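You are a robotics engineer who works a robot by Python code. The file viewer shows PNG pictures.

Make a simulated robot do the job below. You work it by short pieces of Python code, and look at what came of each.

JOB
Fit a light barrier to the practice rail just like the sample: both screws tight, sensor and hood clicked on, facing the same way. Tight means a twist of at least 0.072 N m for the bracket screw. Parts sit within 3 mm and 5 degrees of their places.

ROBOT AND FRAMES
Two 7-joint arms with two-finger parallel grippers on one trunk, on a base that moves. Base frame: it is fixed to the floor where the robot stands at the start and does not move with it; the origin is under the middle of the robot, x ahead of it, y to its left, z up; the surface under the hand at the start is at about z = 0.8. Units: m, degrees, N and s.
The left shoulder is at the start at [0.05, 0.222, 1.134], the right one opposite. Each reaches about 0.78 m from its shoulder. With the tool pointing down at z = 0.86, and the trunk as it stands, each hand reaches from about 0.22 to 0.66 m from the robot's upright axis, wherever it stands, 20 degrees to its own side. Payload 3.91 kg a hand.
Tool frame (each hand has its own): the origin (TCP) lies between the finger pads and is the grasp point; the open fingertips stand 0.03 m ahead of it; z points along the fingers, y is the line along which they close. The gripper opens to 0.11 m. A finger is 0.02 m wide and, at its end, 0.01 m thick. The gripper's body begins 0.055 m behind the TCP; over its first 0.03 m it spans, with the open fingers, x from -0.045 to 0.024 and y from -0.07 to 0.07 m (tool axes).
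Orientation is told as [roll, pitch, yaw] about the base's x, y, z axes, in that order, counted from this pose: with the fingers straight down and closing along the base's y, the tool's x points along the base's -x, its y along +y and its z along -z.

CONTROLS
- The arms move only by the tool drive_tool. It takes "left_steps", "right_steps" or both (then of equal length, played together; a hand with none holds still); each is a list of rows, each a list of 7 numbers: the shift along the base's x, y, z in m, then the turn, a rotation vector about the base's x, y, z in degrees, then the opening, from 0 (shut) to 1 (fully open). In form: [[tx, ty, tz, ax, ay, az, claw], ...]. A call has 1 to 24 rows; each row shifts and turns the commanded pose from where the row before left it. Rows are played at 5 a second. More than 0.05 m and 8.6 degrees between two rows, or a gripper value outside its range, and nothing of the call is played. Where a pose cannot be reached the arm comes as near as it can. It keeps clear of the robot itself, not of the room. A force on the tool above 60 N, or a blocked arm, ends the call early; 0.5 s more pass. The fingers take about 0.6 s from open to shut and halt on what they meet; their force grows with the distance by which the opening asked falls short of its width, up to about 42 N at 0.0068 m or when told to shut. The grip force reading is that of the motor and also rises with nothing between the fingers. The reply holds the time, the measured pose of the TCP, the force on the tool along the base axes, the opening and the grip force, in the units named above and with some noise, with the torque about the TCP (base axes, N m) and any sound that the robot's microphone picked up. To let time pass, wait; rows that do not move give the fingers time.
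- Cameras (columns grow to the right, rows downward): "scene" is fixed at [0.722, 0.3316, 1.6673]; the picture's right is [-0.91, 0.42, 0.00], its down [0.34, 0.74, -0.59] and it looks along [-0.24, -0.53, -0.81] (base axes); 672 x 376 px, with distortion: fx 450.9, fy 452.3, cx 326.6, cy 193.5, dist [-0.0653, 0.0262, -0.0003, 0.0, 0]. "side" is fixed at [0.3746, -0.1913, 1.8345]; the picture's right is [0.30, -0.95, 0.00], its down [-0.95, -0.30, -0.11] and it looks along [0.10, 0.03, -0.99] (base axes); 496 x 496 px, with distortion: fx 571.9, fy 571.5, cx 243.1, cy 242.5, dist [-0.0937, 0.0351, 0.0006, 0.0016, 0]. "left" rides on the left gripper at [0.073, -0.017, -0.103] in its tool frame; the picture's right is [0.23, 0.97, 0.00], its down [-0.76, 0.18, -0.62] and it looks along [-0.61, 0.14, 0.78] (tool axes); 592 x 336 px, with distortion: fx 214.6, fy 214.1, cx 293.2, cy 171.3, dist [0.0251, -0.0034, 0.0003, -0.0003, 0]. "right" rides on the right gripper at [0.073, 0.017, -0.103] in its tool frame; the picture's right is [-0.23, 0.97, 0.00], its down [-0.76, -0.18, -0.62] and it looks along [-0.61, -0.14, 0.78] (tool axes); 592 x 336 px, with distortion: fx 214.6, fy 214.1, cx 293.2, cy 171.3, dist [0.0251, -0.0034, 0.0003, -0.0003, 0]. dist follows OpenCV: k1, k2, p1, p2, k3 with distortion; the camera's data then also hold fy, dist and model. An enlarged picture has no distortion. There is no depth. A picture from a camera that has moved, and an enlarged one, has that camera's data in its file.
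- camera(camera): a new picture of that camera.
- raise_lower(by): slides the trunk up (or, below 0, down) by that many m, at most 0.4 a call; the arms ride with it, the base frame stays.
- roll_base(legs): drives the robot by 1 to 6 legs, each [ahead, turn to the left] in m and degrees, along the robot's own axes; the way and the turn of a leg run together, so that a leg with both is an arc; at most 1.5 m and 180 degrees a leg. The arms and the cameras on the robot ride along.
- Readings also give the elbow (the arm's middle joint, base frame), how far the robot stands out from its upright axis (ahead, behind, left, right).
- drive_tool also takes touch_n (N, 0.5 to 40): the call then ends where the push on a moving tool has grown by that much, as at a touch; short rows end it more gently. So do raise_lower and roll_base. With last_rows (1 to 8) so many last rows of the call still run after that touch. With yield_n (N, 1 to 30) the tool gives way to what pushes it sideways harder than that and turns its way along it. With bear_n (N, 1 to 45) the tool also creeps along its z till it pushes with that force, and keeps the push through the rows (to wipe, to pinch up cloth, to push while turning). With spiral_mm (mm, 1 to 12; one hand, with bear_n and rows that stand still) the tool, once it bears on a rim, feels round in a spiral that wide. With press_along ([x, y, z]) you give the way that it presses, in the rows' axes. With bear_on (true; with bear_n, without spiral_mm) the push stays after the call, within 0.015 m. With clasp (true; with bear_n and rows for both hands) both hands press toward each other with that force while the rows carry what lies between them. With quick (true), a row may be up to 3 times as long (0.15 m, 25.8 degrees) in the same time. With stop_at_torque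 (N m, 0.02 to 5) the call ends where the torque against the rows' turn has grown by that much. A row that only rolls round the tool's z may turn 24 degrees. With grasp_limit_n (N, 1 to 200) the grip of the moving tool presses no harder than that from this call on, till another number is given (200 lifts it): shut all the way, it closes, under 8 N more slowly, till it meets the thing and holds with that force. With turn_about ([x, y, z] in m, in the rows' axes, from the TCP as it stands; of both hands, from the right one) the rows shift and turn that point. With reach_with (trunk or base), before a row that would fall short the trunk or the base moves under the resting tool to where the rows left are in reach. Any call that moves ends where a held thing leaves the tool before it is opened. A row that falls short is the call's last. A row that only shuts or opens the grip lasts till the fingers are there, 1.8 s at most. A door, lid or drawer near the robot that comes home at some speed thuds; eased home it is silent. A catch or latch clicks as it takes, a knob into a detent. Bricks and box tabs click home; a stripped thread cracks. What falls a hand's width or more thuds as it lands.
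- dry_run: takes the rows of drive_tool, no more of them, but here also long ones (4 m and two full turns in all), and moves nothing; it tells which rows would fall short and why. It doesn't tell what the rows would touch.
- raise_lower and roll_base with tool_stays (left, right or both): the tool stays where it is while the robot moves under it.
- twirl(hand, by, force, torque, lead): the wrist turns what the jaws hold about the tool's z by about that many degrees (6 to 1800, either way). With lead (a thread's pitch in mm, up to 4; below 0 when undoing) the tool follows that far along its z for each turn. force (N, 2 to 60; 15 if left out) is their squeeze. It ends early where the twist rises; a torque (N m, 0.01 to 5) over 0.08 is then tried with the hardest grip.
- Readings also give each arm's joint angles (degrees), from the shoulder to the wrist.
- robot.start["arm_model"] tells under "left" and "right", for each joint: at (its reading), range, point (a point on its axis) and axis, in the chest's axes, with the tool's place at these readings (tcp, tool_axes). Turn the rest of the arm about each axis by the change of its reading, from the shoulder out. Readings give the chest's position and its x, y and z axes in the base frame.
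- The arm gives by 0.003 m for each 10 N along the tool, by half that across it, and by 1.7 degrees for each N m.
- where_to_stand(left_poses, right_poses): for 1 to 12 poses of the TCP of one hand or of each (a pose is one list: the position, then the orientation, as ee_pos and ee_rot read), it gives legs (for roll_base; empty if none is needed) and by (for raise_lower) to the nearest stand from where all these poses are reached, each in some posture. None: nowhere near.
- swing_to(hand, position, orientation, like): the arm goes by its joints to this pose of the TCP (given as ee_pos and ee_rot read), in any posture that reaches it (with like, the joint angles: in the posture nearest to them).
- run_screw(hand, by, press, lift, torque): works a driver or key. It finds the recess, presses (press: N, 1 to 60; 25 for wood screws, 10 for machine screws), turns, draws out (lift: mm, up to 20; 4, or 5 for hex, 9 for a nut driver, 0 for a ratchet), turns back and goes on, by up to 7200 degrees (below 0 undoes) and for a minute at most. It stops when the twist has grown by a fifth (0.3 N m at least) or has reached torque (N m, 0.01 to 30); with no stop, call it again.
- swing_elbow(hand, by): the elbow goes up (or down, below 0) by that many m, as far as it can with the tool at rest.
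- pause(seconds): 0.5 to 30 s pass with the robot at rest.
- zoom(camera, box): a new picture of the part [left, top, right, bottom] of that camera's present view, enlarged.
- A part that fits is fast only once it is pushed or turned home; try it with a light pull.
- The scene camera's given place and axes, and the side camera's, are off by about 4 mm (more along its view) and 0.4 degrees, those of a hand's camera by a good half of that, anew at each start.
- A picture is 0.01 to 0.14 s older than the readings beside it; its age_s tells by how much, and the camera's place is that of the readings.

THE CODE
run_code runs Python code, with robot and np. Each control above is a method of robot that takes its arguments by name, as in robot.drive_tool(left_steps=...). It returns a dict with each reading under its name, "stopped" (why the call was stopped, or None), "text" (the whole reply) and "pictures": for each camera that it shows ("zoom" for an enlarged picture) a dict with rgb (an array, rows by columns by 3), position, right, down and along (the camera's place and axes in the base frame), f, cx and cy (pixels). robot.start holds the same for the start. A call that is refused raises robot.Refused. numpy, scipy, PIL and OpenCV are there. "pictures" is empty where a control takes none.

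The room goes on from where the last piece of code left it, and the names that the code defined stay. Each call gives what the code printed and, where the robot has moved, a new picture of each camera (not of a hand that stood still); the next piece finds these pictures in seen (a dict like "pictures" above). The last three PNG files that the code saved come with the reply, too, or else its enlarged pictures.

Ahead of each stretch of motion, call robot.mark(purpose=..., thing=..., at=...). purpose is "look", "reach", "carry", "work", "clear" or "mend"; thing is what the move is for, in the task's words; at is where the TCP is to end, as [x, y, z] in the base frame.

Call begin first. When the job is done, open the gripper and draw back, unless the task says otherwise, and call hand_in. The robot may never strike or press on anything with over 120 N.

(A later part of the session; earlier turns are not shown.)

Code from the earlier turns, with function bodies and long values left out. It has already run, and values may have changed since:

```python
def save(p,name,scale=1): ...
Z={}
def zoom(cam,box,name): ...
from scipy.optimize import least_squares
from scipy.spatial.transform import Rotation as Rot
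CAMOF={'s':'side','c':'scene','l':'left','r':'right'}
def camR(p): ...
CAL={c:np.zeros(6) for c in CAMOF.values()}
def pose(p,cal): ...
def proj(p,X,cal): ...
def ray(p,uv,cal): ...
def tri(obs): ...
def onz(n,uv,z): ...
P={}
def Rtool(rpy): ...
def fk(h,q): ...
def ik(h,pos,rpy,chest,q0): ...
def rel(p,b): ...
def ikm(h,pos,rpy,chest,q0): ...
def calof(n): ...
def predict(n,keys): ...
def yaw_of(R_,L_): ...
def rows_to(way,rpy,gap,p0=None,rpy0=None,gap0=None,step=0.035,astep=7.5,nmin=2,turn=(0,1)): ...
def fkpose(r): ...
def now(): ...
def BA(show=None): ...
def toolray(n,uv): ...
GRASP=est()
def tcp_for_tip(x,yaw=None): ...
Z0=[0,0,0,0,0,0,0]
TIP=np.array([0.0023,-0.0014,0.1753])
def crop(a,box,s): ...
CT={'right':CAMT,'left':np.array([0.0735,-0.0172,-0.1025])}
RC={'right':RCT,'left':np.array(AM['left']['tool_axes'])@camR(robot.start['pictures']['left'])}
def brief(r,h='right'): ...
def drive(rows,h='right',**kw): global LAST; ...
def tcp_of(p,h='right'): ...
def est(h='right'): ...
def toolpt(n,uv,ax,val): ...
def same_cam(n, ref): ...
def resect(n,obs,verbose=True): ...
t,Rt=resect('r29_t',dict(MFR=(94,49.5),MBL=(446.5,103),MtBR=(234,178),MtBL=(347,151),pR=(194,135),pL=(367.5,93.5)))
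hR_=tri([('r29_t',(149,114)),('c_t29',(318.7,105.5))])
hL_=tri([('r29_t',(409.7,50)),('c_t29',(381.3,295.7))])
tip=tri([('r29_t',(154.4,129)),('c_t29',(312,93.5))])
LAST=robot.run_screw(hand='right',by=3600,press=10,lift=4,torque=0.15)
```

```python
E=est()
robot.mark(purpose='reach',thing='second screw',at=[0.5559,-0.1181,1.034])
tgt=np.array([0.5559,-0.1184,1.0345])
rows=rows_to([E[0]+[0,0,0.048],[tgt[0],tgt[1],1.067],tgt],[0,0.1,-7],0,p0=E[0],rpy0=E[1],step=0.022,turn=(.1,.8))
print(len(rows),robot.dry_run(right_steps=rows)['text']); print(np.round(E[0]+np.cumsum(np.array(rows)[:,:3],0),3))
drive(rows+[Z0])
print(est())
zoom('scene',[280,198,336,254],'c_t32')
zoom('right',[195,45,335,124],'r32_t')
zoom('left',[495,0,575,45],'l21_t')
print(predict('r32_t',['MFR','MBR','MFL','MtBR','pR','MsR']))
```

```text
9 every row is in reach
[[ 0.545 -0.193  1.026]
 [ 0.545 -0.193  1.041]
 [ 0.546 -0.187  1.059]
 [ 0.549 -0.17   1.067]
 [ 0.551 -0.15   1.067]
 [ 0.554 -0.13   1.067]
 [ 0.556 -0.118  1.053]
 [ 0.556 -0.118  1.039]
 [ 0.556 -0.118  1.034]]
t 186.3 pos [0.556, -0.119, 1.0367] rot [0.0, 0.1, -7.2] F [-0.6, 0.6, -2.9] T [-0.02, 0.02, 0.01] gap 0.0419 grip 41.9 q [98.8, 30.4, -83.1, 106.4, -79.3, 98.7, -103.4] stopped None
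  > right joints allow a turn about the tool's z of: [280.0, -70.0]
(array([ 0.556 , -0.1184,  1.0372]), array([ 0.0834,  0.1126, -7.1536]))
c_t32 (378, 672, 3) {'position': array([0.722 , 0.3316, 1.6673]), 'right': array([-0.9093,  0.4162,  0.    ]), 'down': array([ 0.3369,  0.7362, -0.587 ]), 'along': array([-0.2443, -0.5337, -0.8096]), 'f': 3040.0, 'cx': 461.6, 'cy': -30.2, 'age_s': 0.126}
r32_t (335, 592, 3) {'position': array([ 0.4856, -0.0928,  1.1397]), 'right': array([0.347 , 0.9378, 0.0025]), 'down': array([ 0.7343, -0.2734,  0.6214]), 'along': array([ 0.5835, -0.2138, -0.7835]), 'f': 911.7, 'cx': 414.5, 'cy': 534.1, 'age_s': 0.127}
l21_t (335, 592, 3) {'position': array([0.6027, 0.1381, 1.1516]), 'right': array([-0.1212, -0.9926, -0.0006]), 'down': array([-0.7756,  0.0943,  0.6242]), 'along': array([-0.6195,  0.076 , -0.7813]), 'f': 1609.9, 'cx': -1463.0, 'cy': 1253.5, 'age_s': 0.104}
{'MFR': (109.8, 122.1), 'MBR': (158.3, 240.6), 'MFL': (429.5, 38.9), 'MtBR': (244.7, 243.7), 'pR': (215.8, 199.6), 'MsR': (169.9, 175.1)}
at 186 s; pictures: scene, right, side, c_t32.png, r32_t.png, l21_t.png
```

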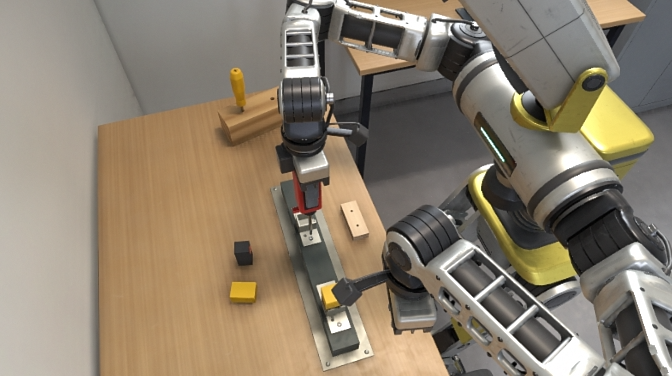

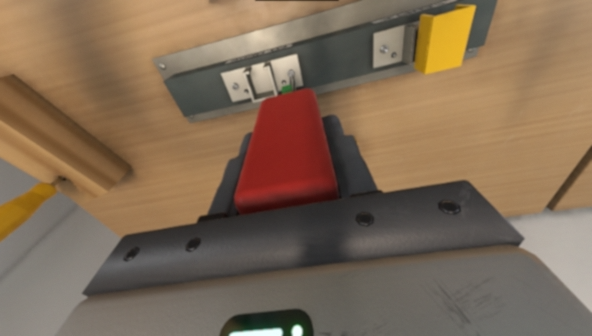

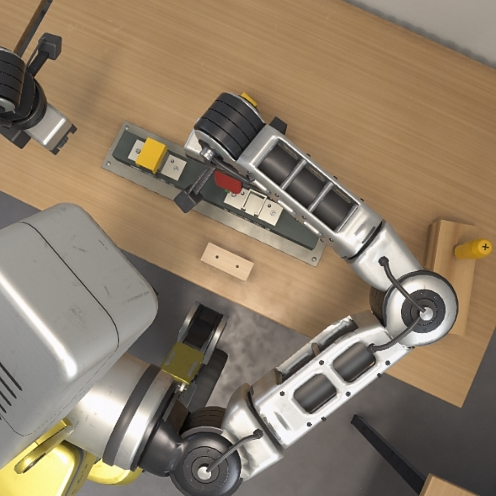

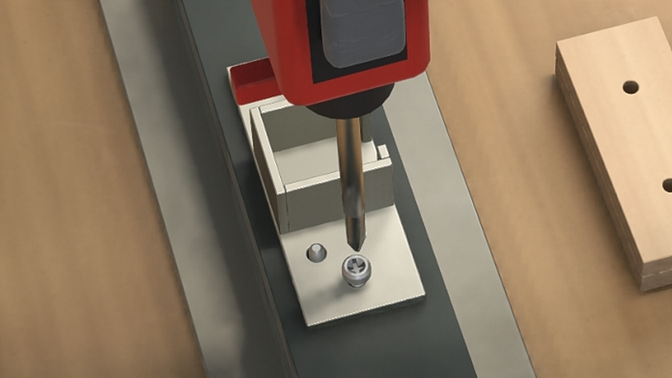

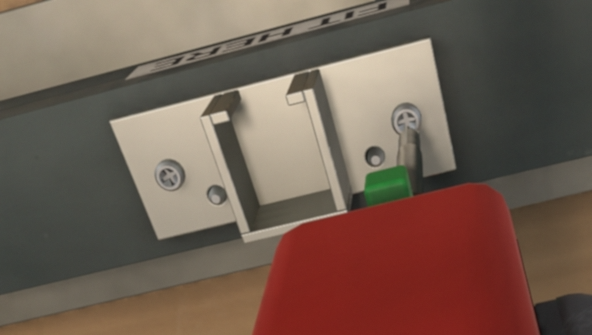

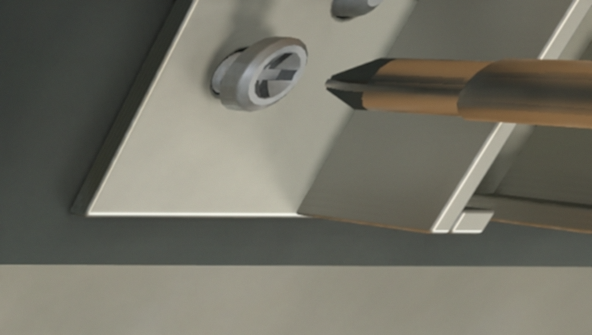

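```python
t,Rt=resect('r32_t',dict(MFR=(109,121),MBR=(158,239.5),MFL=(430,38),MtBR=(244,242.5),pR=(215.5,198.5)))
P['hdL']=hL_
resect('l21_t',dict(MFL=(86,216),hdL=(279,75)))
tip=tri([('r32_t',(407.2,129)),('c_t32',(357,252)),('l21_t',(329,86))]); print(tip,t+Rt@TIP,hL_)
d=hL_-tip
drive([[float(d[0]),float(d[1]),-0.003,0,0,0,0],Z0])
print(est())
zoom('left',[495,0,575,45],'l22_t')
zoom('scene',[290,218,330,250],'c_t33')
```

```text
r32 [0.  0.2 0.3] [-0.01  0.01 -0.01] [[0.3, -0.1], [-0.1, 0.1], [-0.5, -0.3], [0.3, 0.3], [-0.0, 0.1]]
l21 [0.6 0.9 1.2] [-0.04 -0.01  0.02] [[1.7, 0.3], [-1.5, -0.1]]
[ 0.5541 -0.1192  0.862 ] [ 0.5539 -0.1192  0.8616] [ 0.5545 -0.1198  0.8521]
t 187.0 pos [0.5563, -0.1194, 1.033] rot [0.0, 0.2, -7.2] F [1.0, 0.3, -3.2] T [0.03, 0.02, 0.0] gap 0.0419 grip 42.5 q [98.4, 30.6, -83.3, 106.7, -79.7, 98.4, -103.5] stopped None
  > right joints allow a turn about the tool's z of: [280.0, -70.0]
(array([ 0.5562, -0.1188,  1.0332]), array([ 0.0301,  0.1569, -7.0578]))
l22_t (335, 592, 3) {'position': array([0.6027, 0.1382, 1.1516]), 'right': array([-0.1211, -0.9926, -0.0005]), 'down': array([-0.7756,  0.0942,  0.6242]), 'along': array([-0.6195,  0.0759, -0.7813]), 'f': 1609.9, 'cx': -1463.0, 'cy': 1253.5, 'age_s': 0.107}
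c_t33 (378, 672, 3) {'position': array([0.722 , 0.3316, 1.6673]), 'right': array([-0.9093,  0.4162,  0.    ]), 'down': array([ 0.3369,  0.7362, -0.587 ]), 'along': array([-0.2443, -0.5337, -0.8096]), 'f': 5313.8, 'cx': 531.8, 'cy': -287.6, 'age_s': 0.129}
at 187 s; pictures: scene, right, side, l22_t.png, c_t33.png
```

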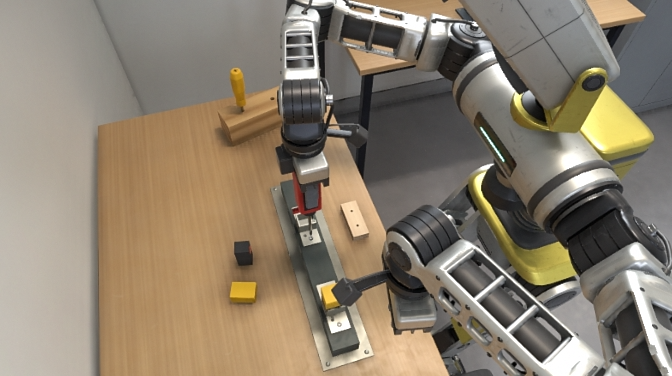

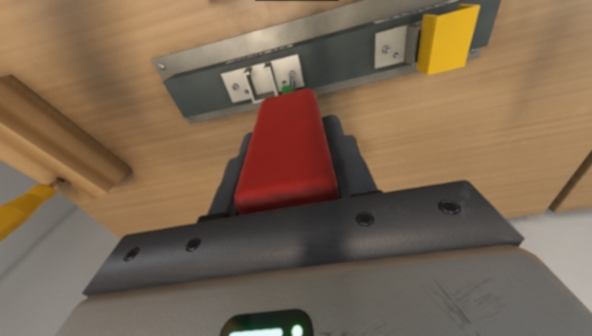

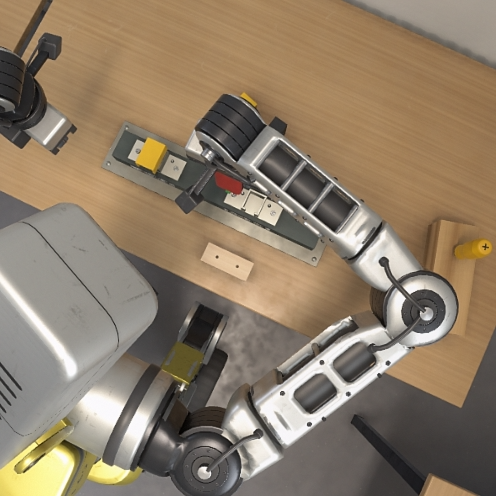

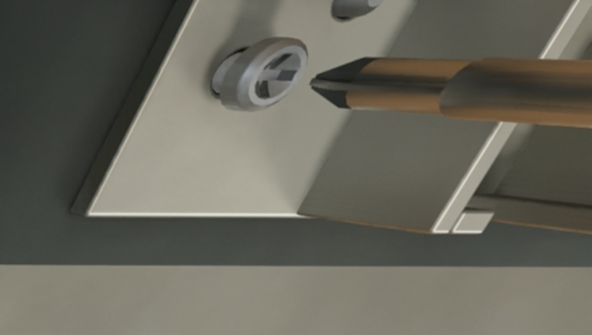

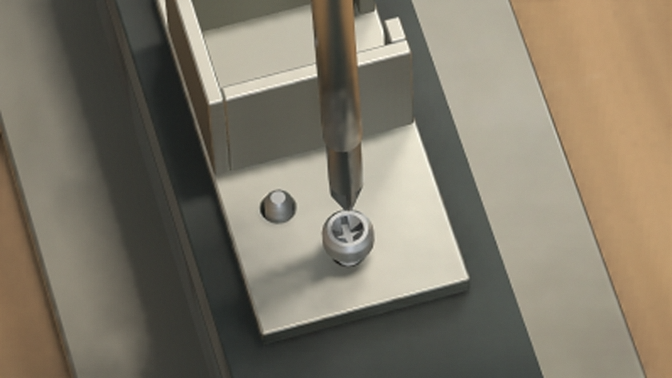

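```python
robot.mark(purpose='work',thing='second screw',at=[0.556,-0.119,1.019])
LAST=robot.run_screw(hand='right',by=3600,press=10,lift=4,torque=0.15); brief(LAST)
print(est())
zoom('left',[495,0,575,45],'l23_t')
zoom('scene',[290,218,330,250],'c_t34')
zoom('right',[195,45,335,124],'r34_t')
```

```text
t 210.2 pos [0.5565, -0.1203, 1.0201] rot [0.1, 0.0, -5.5] F [0.0, 0.8, -6.3] T [0.03, 0.0, 0.14] gap 0.0419 grip 42.3 q [96.6, 30.9, -83.8, 107.6, -81.6, 97.3, -104.7] stopped the twist has grown
  > heard: click
  > turned: 0.0
  > stopped: the twist has grown
(array([ 0.5558, -0.1195,  1.0195]), array([ 0.125 ,  0.0386, -5.5971]))
l23_t (335, 592, 3) {'position': array([0.6029, 0.1381, 1.1518]), 'right': array([-0.1212, -0.9926, -0.0006]), 'down': array([-0.7755,  0.0942,  0.6243]), 'along': array([-0.6196,  0.0761, -0.7813]), 'f': 1609.9, 'cx': -1463.0, 'cy': 1253.5, 'age_s': 0.11}
c_t34 (378, 672, 3) {'position': array([0.722 , 0.3316, 1.6673]), 'right': array([-0.9093,  0.4162,  0.    ]), 'down': array([ 0.3369,  0.7362, -0.587 ]), 'along': array([-0.2443, -0.5337, -0.8096]), 'f': 5313.8, 'cx': 531.8, 'cy': -287.6, 'age_s': 0.099}
r34_t (335, 592, 3) {'position': array([ 0.4842, -0.0968,  1.121 ]), 'right': array([0.3217, 0.9469, 0.0023]), 'down': array([ 0.7406, -0.2532,  0.6223]), 'along': array([ 0.5899, -0.1985, -0.7827]), 'f': 911.7, 'cx': 414.5, 'cy': 534.1, 'age_s': 0.133}
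at 210 s; pictures: scene, right, side, l23_t.png, c_t34.png, r34_t.png
```

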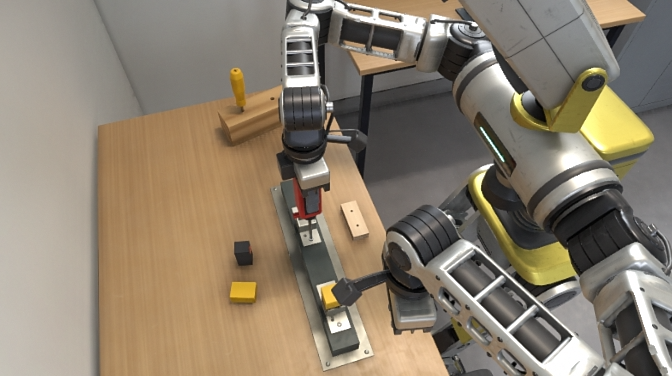

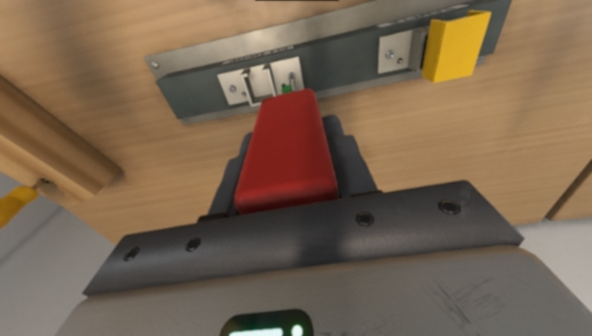

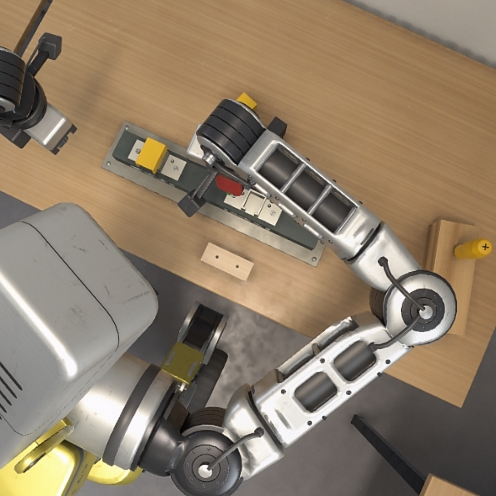

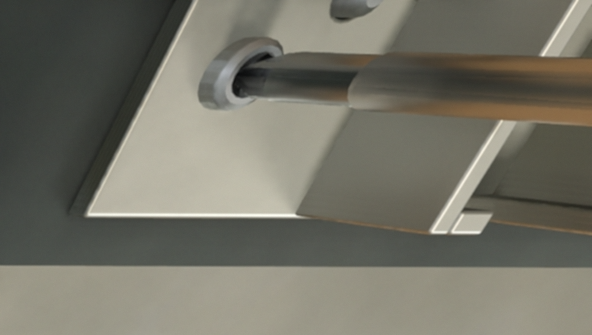

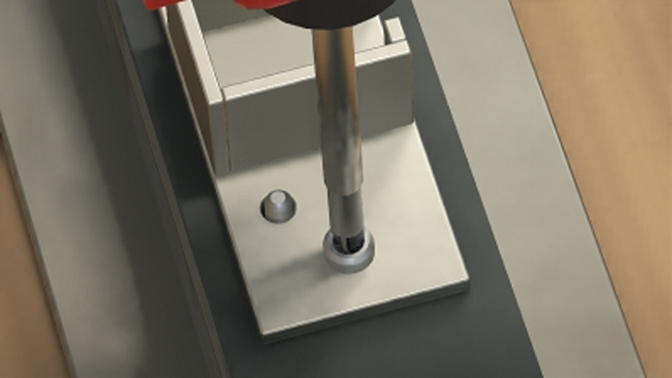

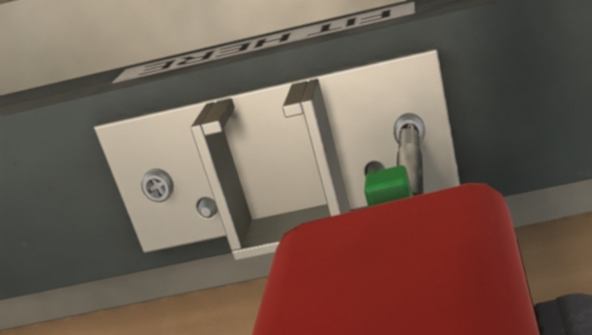

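```python
E=est()
tgt=tcp_for_tip(P['eHole']+[0,0,0.008],-83); print(tgt,GRASP)
robot.mark(purpose='carry',thing='electric driver',at=[float(tgt[0]),float(tgt[1]),0.981])
rows=rows_to([E[0]+[0,0,0.06],[tgt[0],tgt[1],1.08],tgt],[0,0,-83],0,p0=E[0],rpy0=E[1],step=0.047,astep=8.4,turn=(.08,.93))
rows=[[0,0,0.005,0,0,0.4,0]]+rows; rows[1][2]-=0.0; rows[2][2]-=0.005; rows[2][5]-=0.4
print(len(rows),robot.dry_run(right_steps=rows+[[0,0,-0.075,0,0,0,0]])['text']); print(np.round(E[0]+np.cumsum(np.array(rows)[:,:3],0),3)[:5],np.abs(np.array(rows)[:,5]).max())
drive(rows+[Z0,Z0])
print(est())
zoom('right',[220,20,420,133],'r35_drv')
zoom('scene',[240,60,300,120],'c_ed35')
zoom('side',[415,270,485,340],'s_ed35')
```

```text
[ 0.4886 -0.529   1.0541] (array([ 0.4869, -0.5267,  0.9806]), array([ -0.0133,   0.0324, -82.8979]))
14 every row is in reach
[[ 0.556 -0.12   1.025]
 [ 0.556 -0.12   1.039]
 [ 0.555 -0.124  1.067]
 [ 0.549 -0.163  1.08 ]
 [ 0.542 -0.206  1.08 ]] 8.278388702116146
t 213.5 pos [0.4869, -0.5281, 1.0538] rot [-0.1, -0.1, -82.9] F [0.3, 0.8, -2.8] T [0.02, -0.02, 0.0] gap 0.0419 grip 42.3 q [103.9, 81.9, -85.2, 89.1, -88.4, 108.7, -97.5] stopped None
  > left_mean force: [0.12, -0.25, 0.02]
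  > right_mean force: [-0.04, 0.08, -3.31]
  > right joints allow a turn about the tool's z of: [270.0, -70.0]
(array([ 0.4868, -0.5284,  1.0554]), array([ -0.0655,  -0.0793, -82.8328]))
r35_drv (335, 592, 3) {'position': array([ 0.4951, -0.4541,  1.1584]), 'right': array([ 0.9945, -0.1046, -0.    ]), 'down': array([-0.0818, -0.7771,  0.6241]), 'along': array([-0.0653, -0.6207, -0.7813]), 'f': 639.5, 'cx': 217.2, 'cy': 447.4, 'age_s': 0.114}
c_ed35 (378, 672, 3) {'position': array([0.722 , 0.3316, 1.6673]), 'right': array([-0.9093,  0.4162,  0.    ]), 'down': array([ 0.3369,  0.7362, -0.587 ]), 'along': array([-0.2443, -0.5337, -0.8096]), 'f': 2803.4, 'cx': 690.0, 'cy': 833.6, 'age_s': 0.114}
s_ed35 (496, 496, 3) {'position': array([ 0.3746, -0.1913,  1.8345]), 'right': array([ 0.3042, -0.9526,  0.    ]), 'down': array([-0.947 , -0.3024, -0.108 ]), 'along': array([ 0.1029,  0.0329, -0.9941]), 'f': 3898.6, 'cx': -1180.5, 'cy': -184.8, 'age_s': 0.121}
at 214 s; pictures: scene, right, side, r35_drv.png, c_ed35.png, s_ed35.png
```

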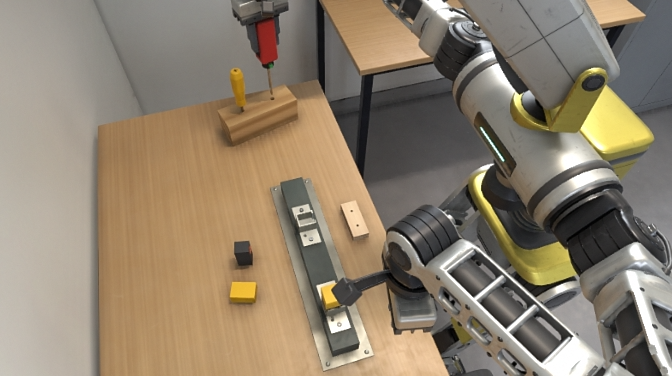

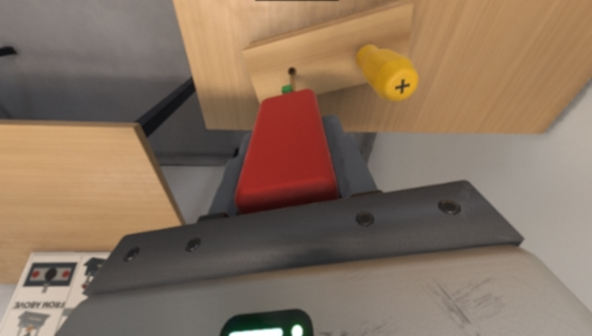

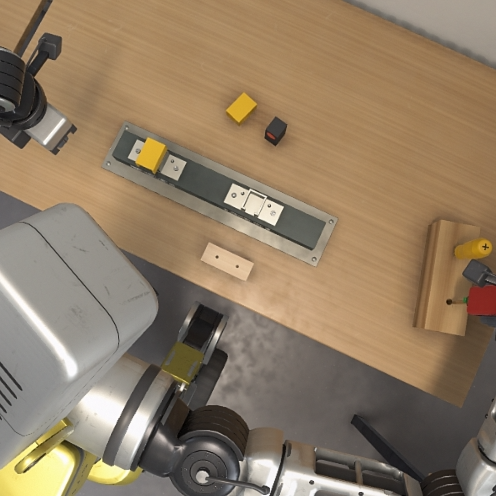

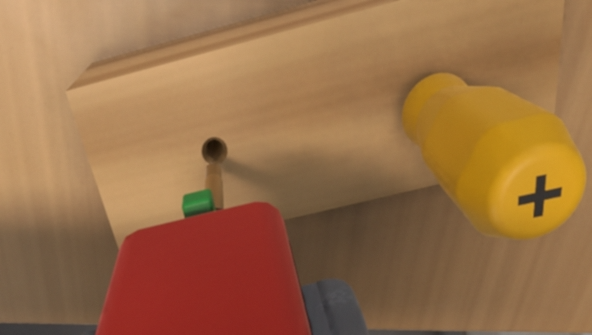

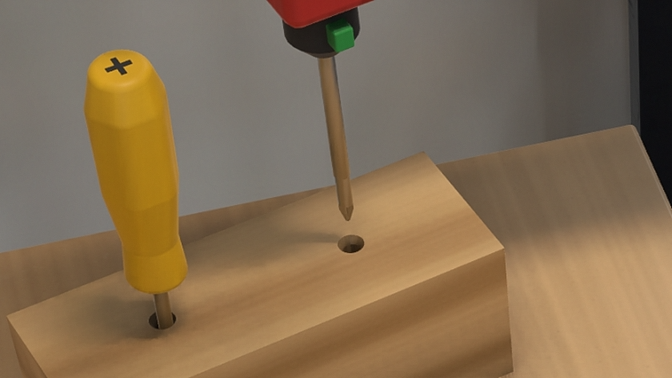

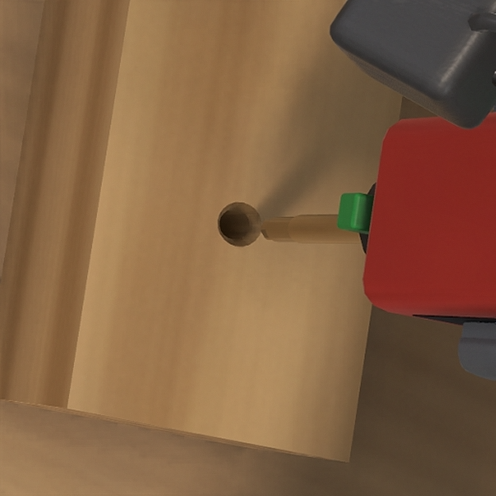

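```python
tip=tri([('c_ed35',(348.5,221)),('s_ed35',(261,230))]); hole=tri([('c_ed35',(351,243.5)),('s_ed35',(240,224))])
t,Rt=resect('r35_drv',dict(eHole=(214.7,150),wFL=(66,91),yTop=(540,196)))
print(tip-hole,t+Rt@TIP-P['eHole'],t)
d=-((tip-hole)+(t+Rt@TIP-P['eHole']))/2
E=est(); dz=0.9815-E[0][2]
rows=[[float(d[0]),float(d[1]),-0.004,0,0,0,0]]+[[0,0,float((dz+0.004)/7),0,0,0,0]]*7
drive(rows,touch_n=5)
print(est())
zoom('scene',[225,20,315,110],'c_ed36')
```

```text
r35 [0.  0.7 1.2] [-0.04  0.01 -0.01] [[0.4, 0.6], [0.1, 0.6], [-0.3, -0.5]]
[-0.0009 -0.0018  0.0102] [-0.0015 -0.002   0.0094] [ 0.4872 -0.5307  1.0555]
t 216.9 pos [0.489, -0.5281, 0.9826] rot [-0.8, -0.2, -82.9] F [-2.9, 0.5, -1.6] T [-0.03, 0.4, 0.02] gap 0.0419 grip 42.2 q [95.1, 84.0, -89.1, 92.2, -89.4, 96.7, -96.8] stopped None
  > right joints allow a turn about the tool's z of: [260.0, -70.0]
(array([ 0.4895, -0.5266,  0.9822]), array([ -0.7085,  -0.0677, -82.7809]))
c_ed36 (378, 672, 3) {'position': array([0.722 , 0.3316, 1.6673]), 'right': array([-0.9093,  0.4162,  0.    ]), 'down': array([ 0.3369,  0.7362, -0.587 ]), 'along': array([-0.2443, -0.5337, -0.8096]), 'f': 1859.4, 'cx': 571.8, 'cy': 721.4, 'age_s': 0.112}
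at 217 s; pictures: scene, right, side, c_ed36.png
```

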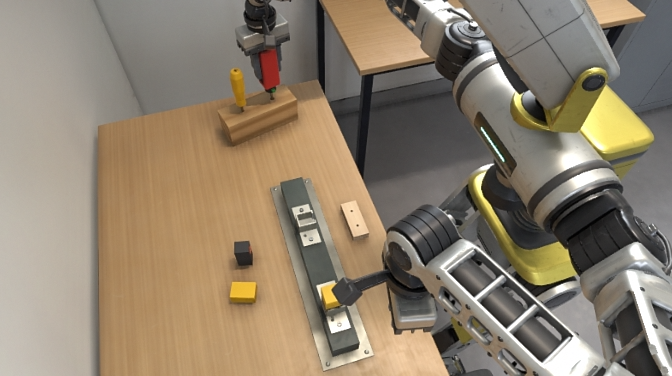

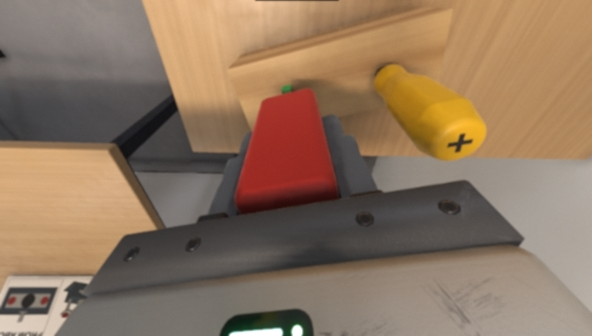

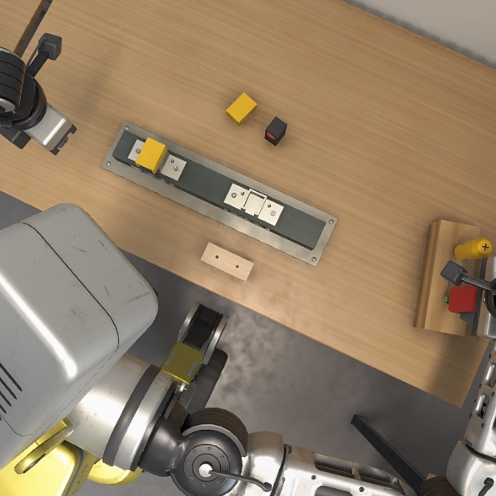

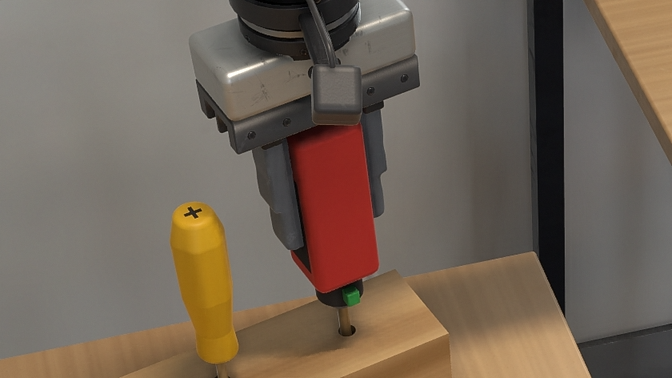

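```python
robot.mark(purpose='clear',thing='electric driver',at=[0.487,-0.527,1.08])
g=0.066/0.11
drive([[-0.0025,-0.0003,-0.0013,0,0,0,0],[0,0,0,0,0,0,g]])
E=est();print(E)
zoom('scene',[225,20,315,110],'c_ed37')
SC=np.mean([P[k] for k in('nBL','nBR','nFR','nFL')],0); SY=(yaw_of(P['nFR'],P['nFL'])+yaw_of(P['nBR'],P['nBL']))/2
print(SC,SY,np.linalg.norm(P['nFR']-P['nFL']),np.linalg.norm(P['nFR']-P['nBR']))
rows=rows_to([E[0]+[0,0,0.125],[SC[0],SC[1],1.03],SC+[0,0,0.045]],[0,0,SY],0.046,p0=E[0],rpy0=E[1],step=0.048,astep=8.4,turn=(.17,.9))
X=E[0]+np.cumsum(np.array(rows)[:,:3],0)
for i,r_ in enumerate(rows): r_[6]=g if i<5 else 0.046/0.11
print(len(rows),robot.dry_run(right_steps=rows)['text']); print(np.round(X,3))
```

```text
t 217.5 pos [0.4874, -0.5276, 0.9805] rot [0.0, 0.1, -82.8] F [0.5, 0.7, 0.1] T [0.02, 0.01, 0.0] gap 0.0657 grip 0.0 q [95.0, 84.9, -89.0, 92.7, -89.2, 95.9, -97.2] stopped None
  > right joints allow a turn about the tool's z of: [260.0, -70.0]
(array([ 0.4874, -0.5274,  0.9812]), array([  0.0671,   0.056 , -82.8061]))
c_ed37 (378, 672, 3) {'position': array([0.722 , 0.3316, 1.6673]), 'right': array([-0.9093,  0.4162,  0.    ]), 'down': array([ 0.3369,  0.7362, -0.587 ]), 'along': array([-0.2443, -0.5337, -0.8096]), 'f': 1859.4, 'cx': 571.8, 'cy': 721.4, 'age_s': 0.098}
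[ 0.6925 -0.1545  0.8584] -18.7498109581146 0.025801202368810113 0.029731857234385903
16 every row is in reach
[[ 0.487 -0.527  0.996]
 [ 0.487 -0.527  1.03 ]
 [ 0.491 -0.521  1.074]
 [ 0.509 -0.488  1.096]
 [ 0.53  -0.449  1.09 ]
 [ 0.552 -0.41   1.082]
 [ 0.573 -0.371  1.074]
 [ 0.595 -0.332  1.066]
 [ 0.616 -0.294  1.058]
 [ 0.637 -0.255  1.05 ]
 [ 0.659 -0.216  1.042]
 [ 0.679 -0.179  1.026]
 [ 0.691 -0.158  0.989]
 [ 0.692 -0.155  0.944]
 [ 0.692 -0.155  0.914]
 [ 0.692 -0.155  0.903]]
at 218 s; pictures: scene, right, side, c_ed37.png
```

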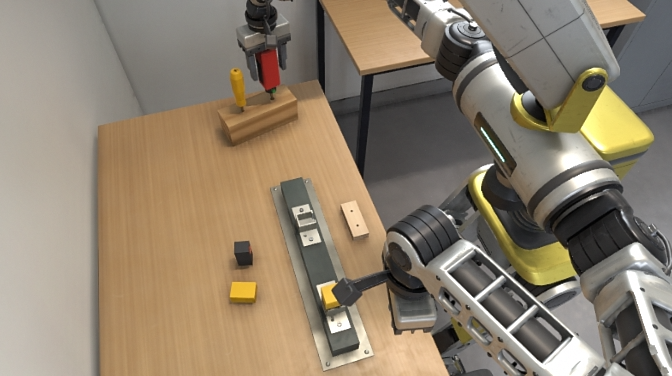

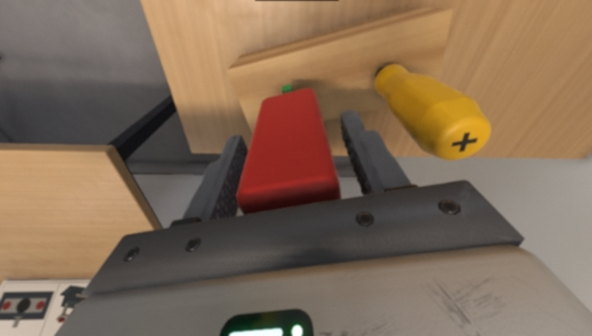

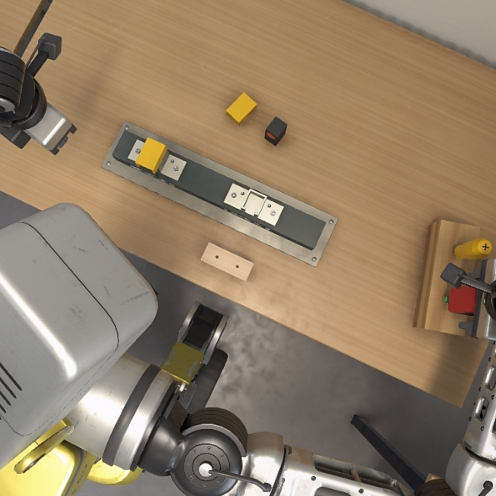

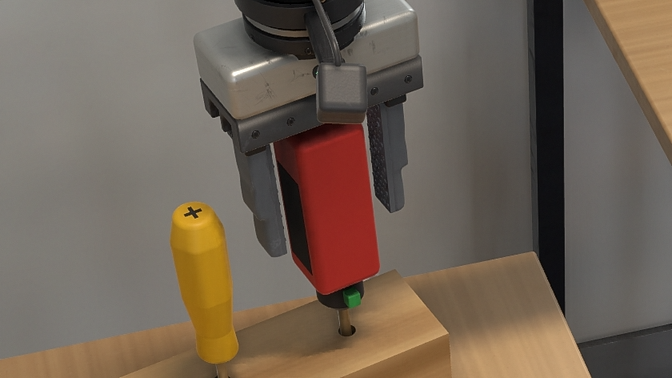

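```python
robot.mark(purpose='reach',thing='sensor',at=[float(SC[0]),float(SC[1]),0.8665])
rows=rows_to([E[0]+[0,0,0.13],[SC[0],SC[1],1.01],SC+[0,0,0.008]],[0,0,SY],0.046,p0=E[0],rpy0=E[1],step=0.048,astep=8.4,turn=(.17,.82))
for i,r_ in enumerate(rows): r_[6]=g if i<5 else 0.048/0.11
print(len(rows),robot.dry_run(right_steps=rows)['text']); print(np.round(E[0]+np.cumsum(np.array(rows)[:,:3],0),3)[[1,2,3,-5,-4,-3,-2,-1]])
drive(rows+[[0,0,0,0,0,0,0.048/0.11]])
print(est())
zoom('right',[190,70,410,195],'r38_s')
zoom('side',[215,160,295,240],'s_br3')
zoom('scene',[265,195,345,250],'c_br3')
print(predict('r38_s',['nBL','nBR','nFR','nFL','nbFL','nbFR']))
```

```text
16 every row is in reach
[[ 0.487 -0.527  1.032]
 [ 0.491 -0.521  1.078]
 [ 0.51  -0.486  1.098]
 [ 0.682 -0.174  0.997]
 [ 0.691 -0.156  0.956]
 [ 0.692 -0.155  0.909]
 [ 0.692 -0.155  0.877]
 [ 0.692 -0.155  0.866]]
t 221.2 pos [0.6928, -0.1538, 0.8635] rot [-0.1, -0.1, -18.9] F [-0.9, -0.3, -0.1] T [-0.02, 0.03, 0.01] gap 0.0478 grip 0.0 q [83.1, 19.2, -94.8, 68.2, -93.8, 81.0, -119.4] stopped None
  > right joints allow a turn about the tool's z of: [290.0, -50.0]
(array([ 0.6935, -0.1535,  0.8628]), array([ -0.0855,  -0.2883, -18.8515]))
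r38_s (335, 592, 3) {'position': array([ 0.6294, -0.1137,  0.9649]), 'right': array([0.5302, 0.8479, 0.0001]), 'down': array([ 0.6603, -0.413 ,  0.6272]), 'along': array([ 0.5318, -0.3325, -0.7788]), 'f': 575.1, 'cx': 277.9, 'cy': 270.8, 'age_s': 0.132}
s_br3 (496, 496, 3) {'position': array([ 0.3746, -0.1913,  1.8345]), 'right': array([ 0.3042, -0.9526,  0.    ]), 'down': array([-0.947 , -0.3024, -0.108 ]), 'along': array([ 0.1029,  0.0329, -0.9941]), 'f': 3533.4, 'cx': 174.5, 'cy': 511.6, 'age_s': 0.105}
c_br3 (378, 672, 3) {'position': array([0.722 , 0.3316, 1.6673]), 'right': array([-0.9093,  0.4162,  0.    ]), 'down': array([ 0.3369,  0.7362, -0.587 ]), 'along': array([-0.2443, -0.5337, -0.8096]), 'f': 3097.0, 'cx': 484.9, 'cy': -10.1, 'age_s': 0.098}
{'nBL': (341.5, 272.0), 'nBR': (236.6, 290.6), 'nFR': (198.6, 187.8), 'nFL': (317.8, 162.4), 'nbFL': (306.5, 66.2), 'nbFR': (219.3, 86.8)}
at 221 s; pictures: scene, right, side, r38_s.png, s_br3.png, c_br3.png
```

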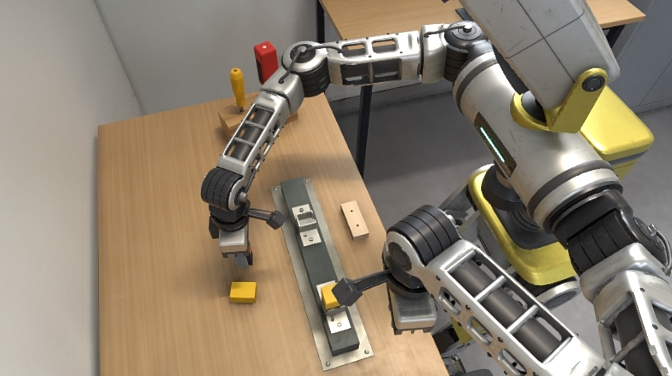

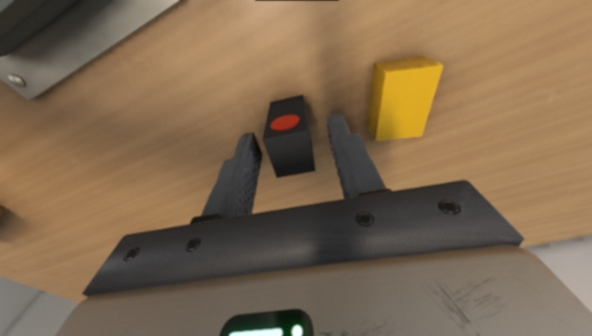

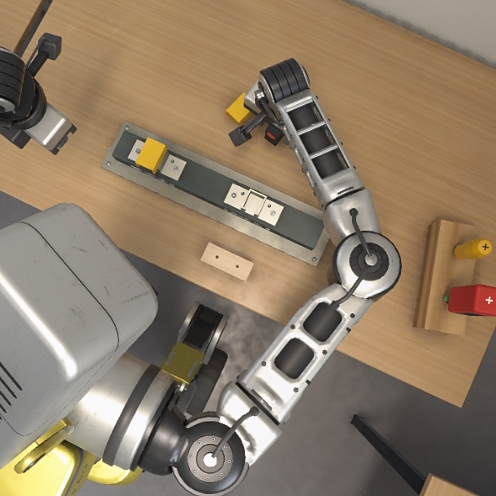

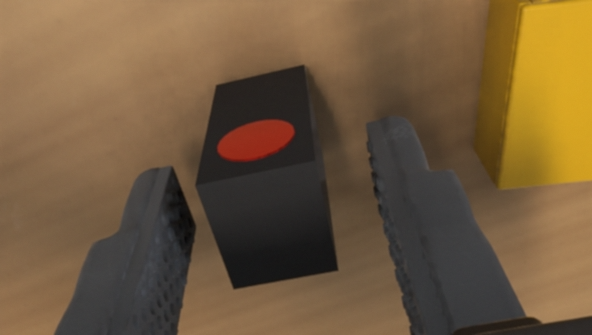

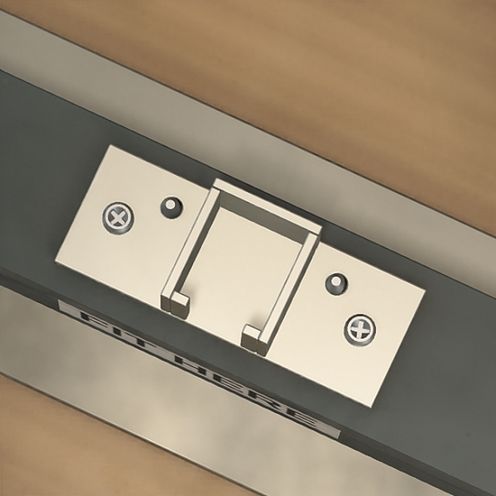

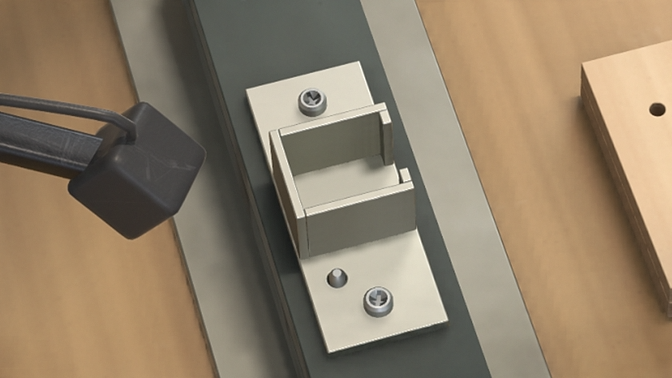

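```python
zoom('right',[330,45,490,150],'r38_o')
zt=(P['MtBL'][2]+P['MtBR'][2])/2
I={k:onz('s_br3',uv,zt) for k,uv in dict(BL=(220.5,188.5),BR=(309,230.5),FL=(175,291),FR=(262,331),oFL=(161,296),oFR=(267,344),oBL=(217,177),oBR=(322,225.5)).items()}
BC=(P['MsL']+P['MsR'])/2; BY=yaw_of(P['MsR'],P['MsL']); RB=Rot.from_euler('z',BY,degrees=True).as_matrix()
print(BC,BY,{k:np.round(RB.T@(v-BC)*1000,1) for k,v in I.items()})
print('screw tops',tri([('s_br3',(118,217)),('c_br3',(378.5,297))]),tri([('s_br3',(360.3,328.7)),('c_br3',(312.3,97.5))]),P['SsL'],P['SsR'])
t,Rt=resect('r38_s',dict(nBL=(337.5,269.5),nBR=(234,288.5),nFR=(195.5,185),nFL=(315,160),nbFL=(304,65),nbFR=(217,85.5)))
s=Rt.T@(SC-t); print(t,s)
d=SC-t
drive([[float(d[0]),float(d[1]),0.002,0,0.2,0.1,0.038/0.11],Z0,Z0],grasp_limit_n=200)
print(est())
zoom('right',[190,70,410,195],'r39_s')
```

```text
r38_o (335, 592, 3) {'position': array([ 0.6294, -0.1137,  0.9649]), 'right': array([0.5302, 0.8479, 0.0001]), 'down': array([ 0.6603, -0.413 ,  0.6272]), 'along': array([ 0.5318, -0.3325, -0.7788]), 'f': 686.5, 'cx': -72.0, 'cy': 401.7, 'age_s': 0.132}
[ 0.5497 -0.1578  0.8447] -7.309876795834442 {'BL': array([15.8, 13.9, 23.9]), 'BR': array([ 15.6, -13.4,  23.9]), 'FL': array([-15.8,  13.1,  23.9]), 'FR': array([-15.7, -13.5,  23.9]), 'oFL': array([-18.7,  16.1,  23.9]), 'oFR': array([-18.4, -16.3,  23.9]), 'oBL': array([18.4, 16.2, 23.9]), 'oBR': array([ 18.4, -16.1,  23.9])}
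screw tops [ 0.5544 -0.1198  0.8488] [ 0.5448 -0.1951  0.8489] [0.5788 0.0685 0.8478] [ 0.5693 -0.0071  0.8467]
r38 [ 0.7  0.6 -0.4] [ 0.    0.01 -0.  ] [[0.9, 0.2], [-0.2, -0.2], [0.1, 0.4], [-0.6, 0.0], [0.0, -0.3], [0.1, -0.1]]
[ 0.6944 -0.1535  0.8634] [ 0.0015 -0.0017  0.005 ]
t 222.0 pos [0.691, -0.1555, 0.8662] rot [-0.1, -0.1, -19.0] F [-0.2, 0.2, 0.0] T [-0.02, -0.03, -0.01] gap 0.025 grip 41.8 q [83.3, 19.7, -94.6, 69.0, -93.5, 81.4, -119.2] stopped None
  > left_mean force: [0.17, 0.2, 0.14]
  > right_mean force: [0.04, 0.09, -0.31]
  > right joints allow a turn about the tool's z of: [290.0, -50.0]
(array([ 0.6913, -0.1545,  0.8658]), array([ -0.1264,   0.0004, -18.8289]))
r39_s (335, 592, 3) {'position': array([ 0.6275, -0.1149,  0.9689]), 'right': array([ 0.5299,  0.8481, -0.0037]), 'down': array([ 0.6639, -0.4121,  0.624 ]), 'along': array([ 0.5277, -0.3331, -0.7814]), 'f': 575.1, 'cx': 277.9, 'cy': 270.8, 'age_s': 0.119}
at 222 s; pictures: scene, right, side, r38_o.png, r39_s.png
```

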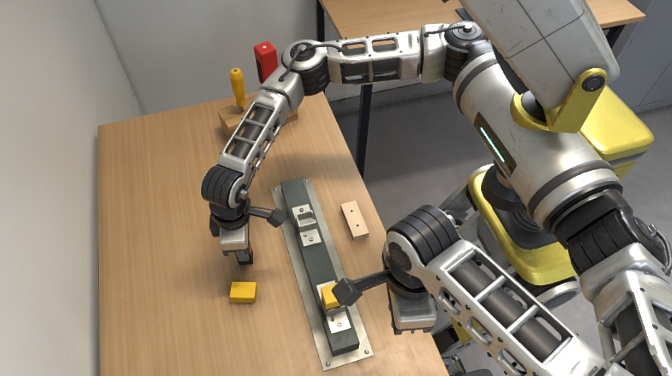

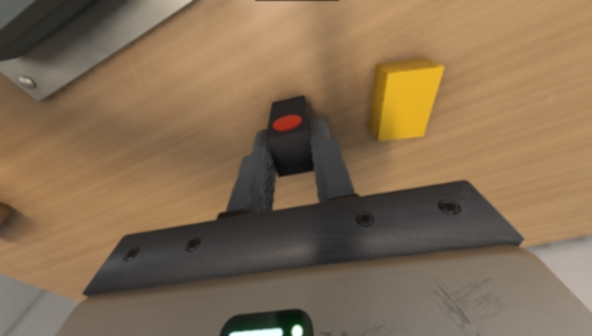

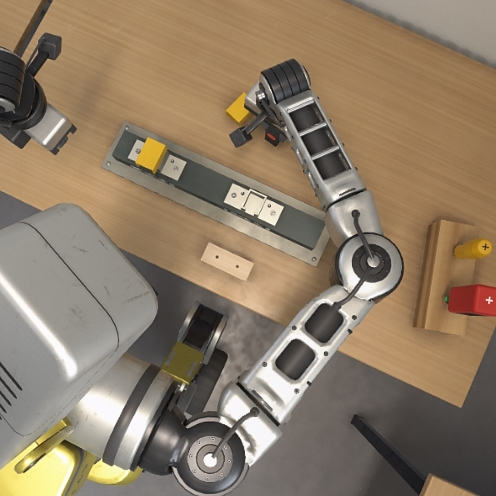

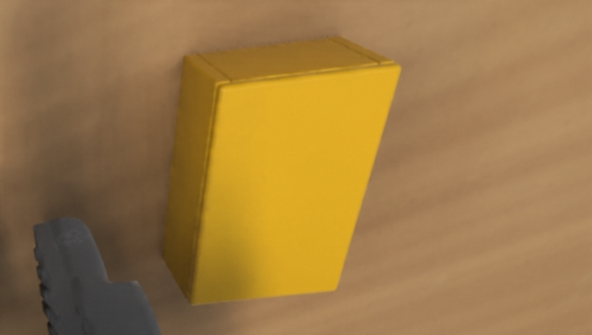

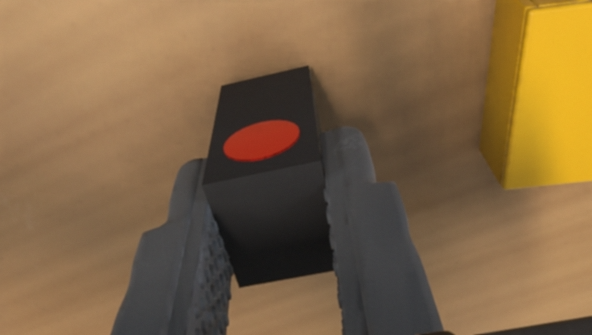

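```python
def inhand(n,model,obs,prior=np.radians(.6)):
    # pose of a held part in the tool frame from its corners
    h=CAMOF[n[0]];p=Z[n];c=CAL[h];o=CT[h]+RC[h]@c[:3];Rc=RC[h]@Rot.from_rotvec(c[3:]).as_matrix()
    X=np.array([model[k] for k in obs]);U=np.array(list(obs.values()))
    def f(x):
        q=(Rot.from_rotvec(x[3:]).apply(X)+x[:3]-o)@Rc
        return np.r_[(np.stack([p['f']*q[:,0]/q[:,2]+p['cx'],p['f']*q[:,1]/q[:,2]+p['cy']],1)-U).ravel()/.8,x[3:]/prior]
    s=least_squares(f,np.zeros(6),x_scale=1e-3); print('in hand',np.round(s.x[:3]*1000,2),np.round(np.degrees(s.x[3:]),2),np.round(s.fun[:-3]*.8,1)); return s.x
RS=Rtool([0,0,SY]); SM={k:RS.T@(P[k]-SC) for k in('nBL','nBR','nFR','nFL','nbFL','nbFR')}; print({k:np.round(v*1000,1) for k,v in SM.items()})
xs=inhand('r39_s',SM,dict(nFR=(203,184),nFL=(321,158),nBR=(239,286),nbFL=(308,66),nbFR=(222,86)))
SB=xs[:3]+Rot.from_rotvec(xs[3:]).apply([0,0,0.0565])
tgt=np.r_[BC[:2],zt+0.004]-Rtool([0,0,BY])@SB; print(SB,tgt)
E=est()
robot.mark(purpose='carry',thing='sensor',at=[float(tgt[0]),float(tgt[1]),0.908])
rows=rows_to([E[0]+[0,0,0.1],[tgt[0],tgt[1],0.966],tgt],[0,0,BY],0,p0=E[0],rpy0=E[1],step=0.035,turn=(.1,.85))
print(len(rows),robot.dry_run(right_steps=rows)['text'])
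drive(rows+[Z0])
print(est())
zoom('right',[190,40,410,165],'r40_s')
zoom('scene',[275,200,339,250],'c_s40')
zoom('left',[492,0,592,57],'l24_s')
print(predict('r40_s',['MFR','MFL','MBL','MBR','labTL','labTR','pR','pL']))
```

```text
{'nBL': array([-15. ,  12.9,  -0.1]), 'nBR': array([-14.9, -13. ,   0. ]), 'nFR': array([ 14.9, -12.9,   0.1]), 'nFL': array([15. , 12.9,  0. ]), 'nbFL': array([14.7, 12.9, 56.5]), 'nbFR': array([ 14.7, -12.8,  56.5])}
in hand [ 0.79 -0.42  6.39] [ 0.22 -0.09  0.15] [-0.1 -0.5 -0.3  0.4  0.4  0.2  0.1 -0.2 -0.1  0.1]
[ 0.0007 -0.0006  0.0629] [ 0.5505 -0.1573  0.9355]
9 every row is in reach
t 224.3 pos [0.5498, -0.1593, 0.9384] rot [0.0, 0.3, -7.3] F [0.7, -0.8, 0.1] T [0.0, 0.01, -0.03] gap 0.025 grip 42.0 q [91.1, 38.9, -92.4, 112.5, -89.6, 88.0, -107.0] stopped None
  > right joints allow a turn about the tool's z of: [280.0, -60.0]
(array([ 0.5504, -0.1589,  0.9376]), array([ 0.1434,  0.206 , -7.3136]))
r40_s (335, 592, 3) {'position': array([ 0.4802, -0.1328,  1.0393]), 'right': array([0.3505, 0.9365, 0.0009]), 'down': array([ 0.7343, -0.2754,  0.6205]), 'along': array([ 0.5814, -0.2168, -0.7842]), 'f': 577.8, 'cx': 277.8, 'cy': 351.4, 'age_s': 0.129}
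c_s40 (378, 672, 3) {'position': array([0.722 , 0.3316, 1.6673]), 'right': array([-0.9093,  0.4162,  0.    ]), 'down': array([ 0.3369,  0.7362, -0.587 ]), 'along': array([-0.2443, -0.5337, -0.8096]), 'f': 3405.6, 'cx': 484.1, 'cy': -48.7, 'age_s': 0.128}
l24_s (335, 592, 3) {'position': array([0.6028, 0.139 , 1.1511]), 'right': array([-0.1226, -0.9925, -0.0016]), 'down': array([-0.7751,  0.0947,  0.6246]), 'along': array([-0.6197,  0.0777, -0.7809]), 'f': 1271.2, 'cx': -1132.0, 'cy': 990.2, 'age_s': 0.106}
{'MFR': (122.6, 145.2), 'MFL': (422.1, 71.1), 'MBL': (430.4, 184.2), 'MBR': (161.6, 243.6), 'labTL': (398.5, 40.0), 'labTR': (135.6, 106.8), 'pR': (215.4, 211.3), 'pL': (361.6, 178.8)}
at 224 s; pictures: scene, right, side, r40_s.png, c_s40.png, l24_s.png
```

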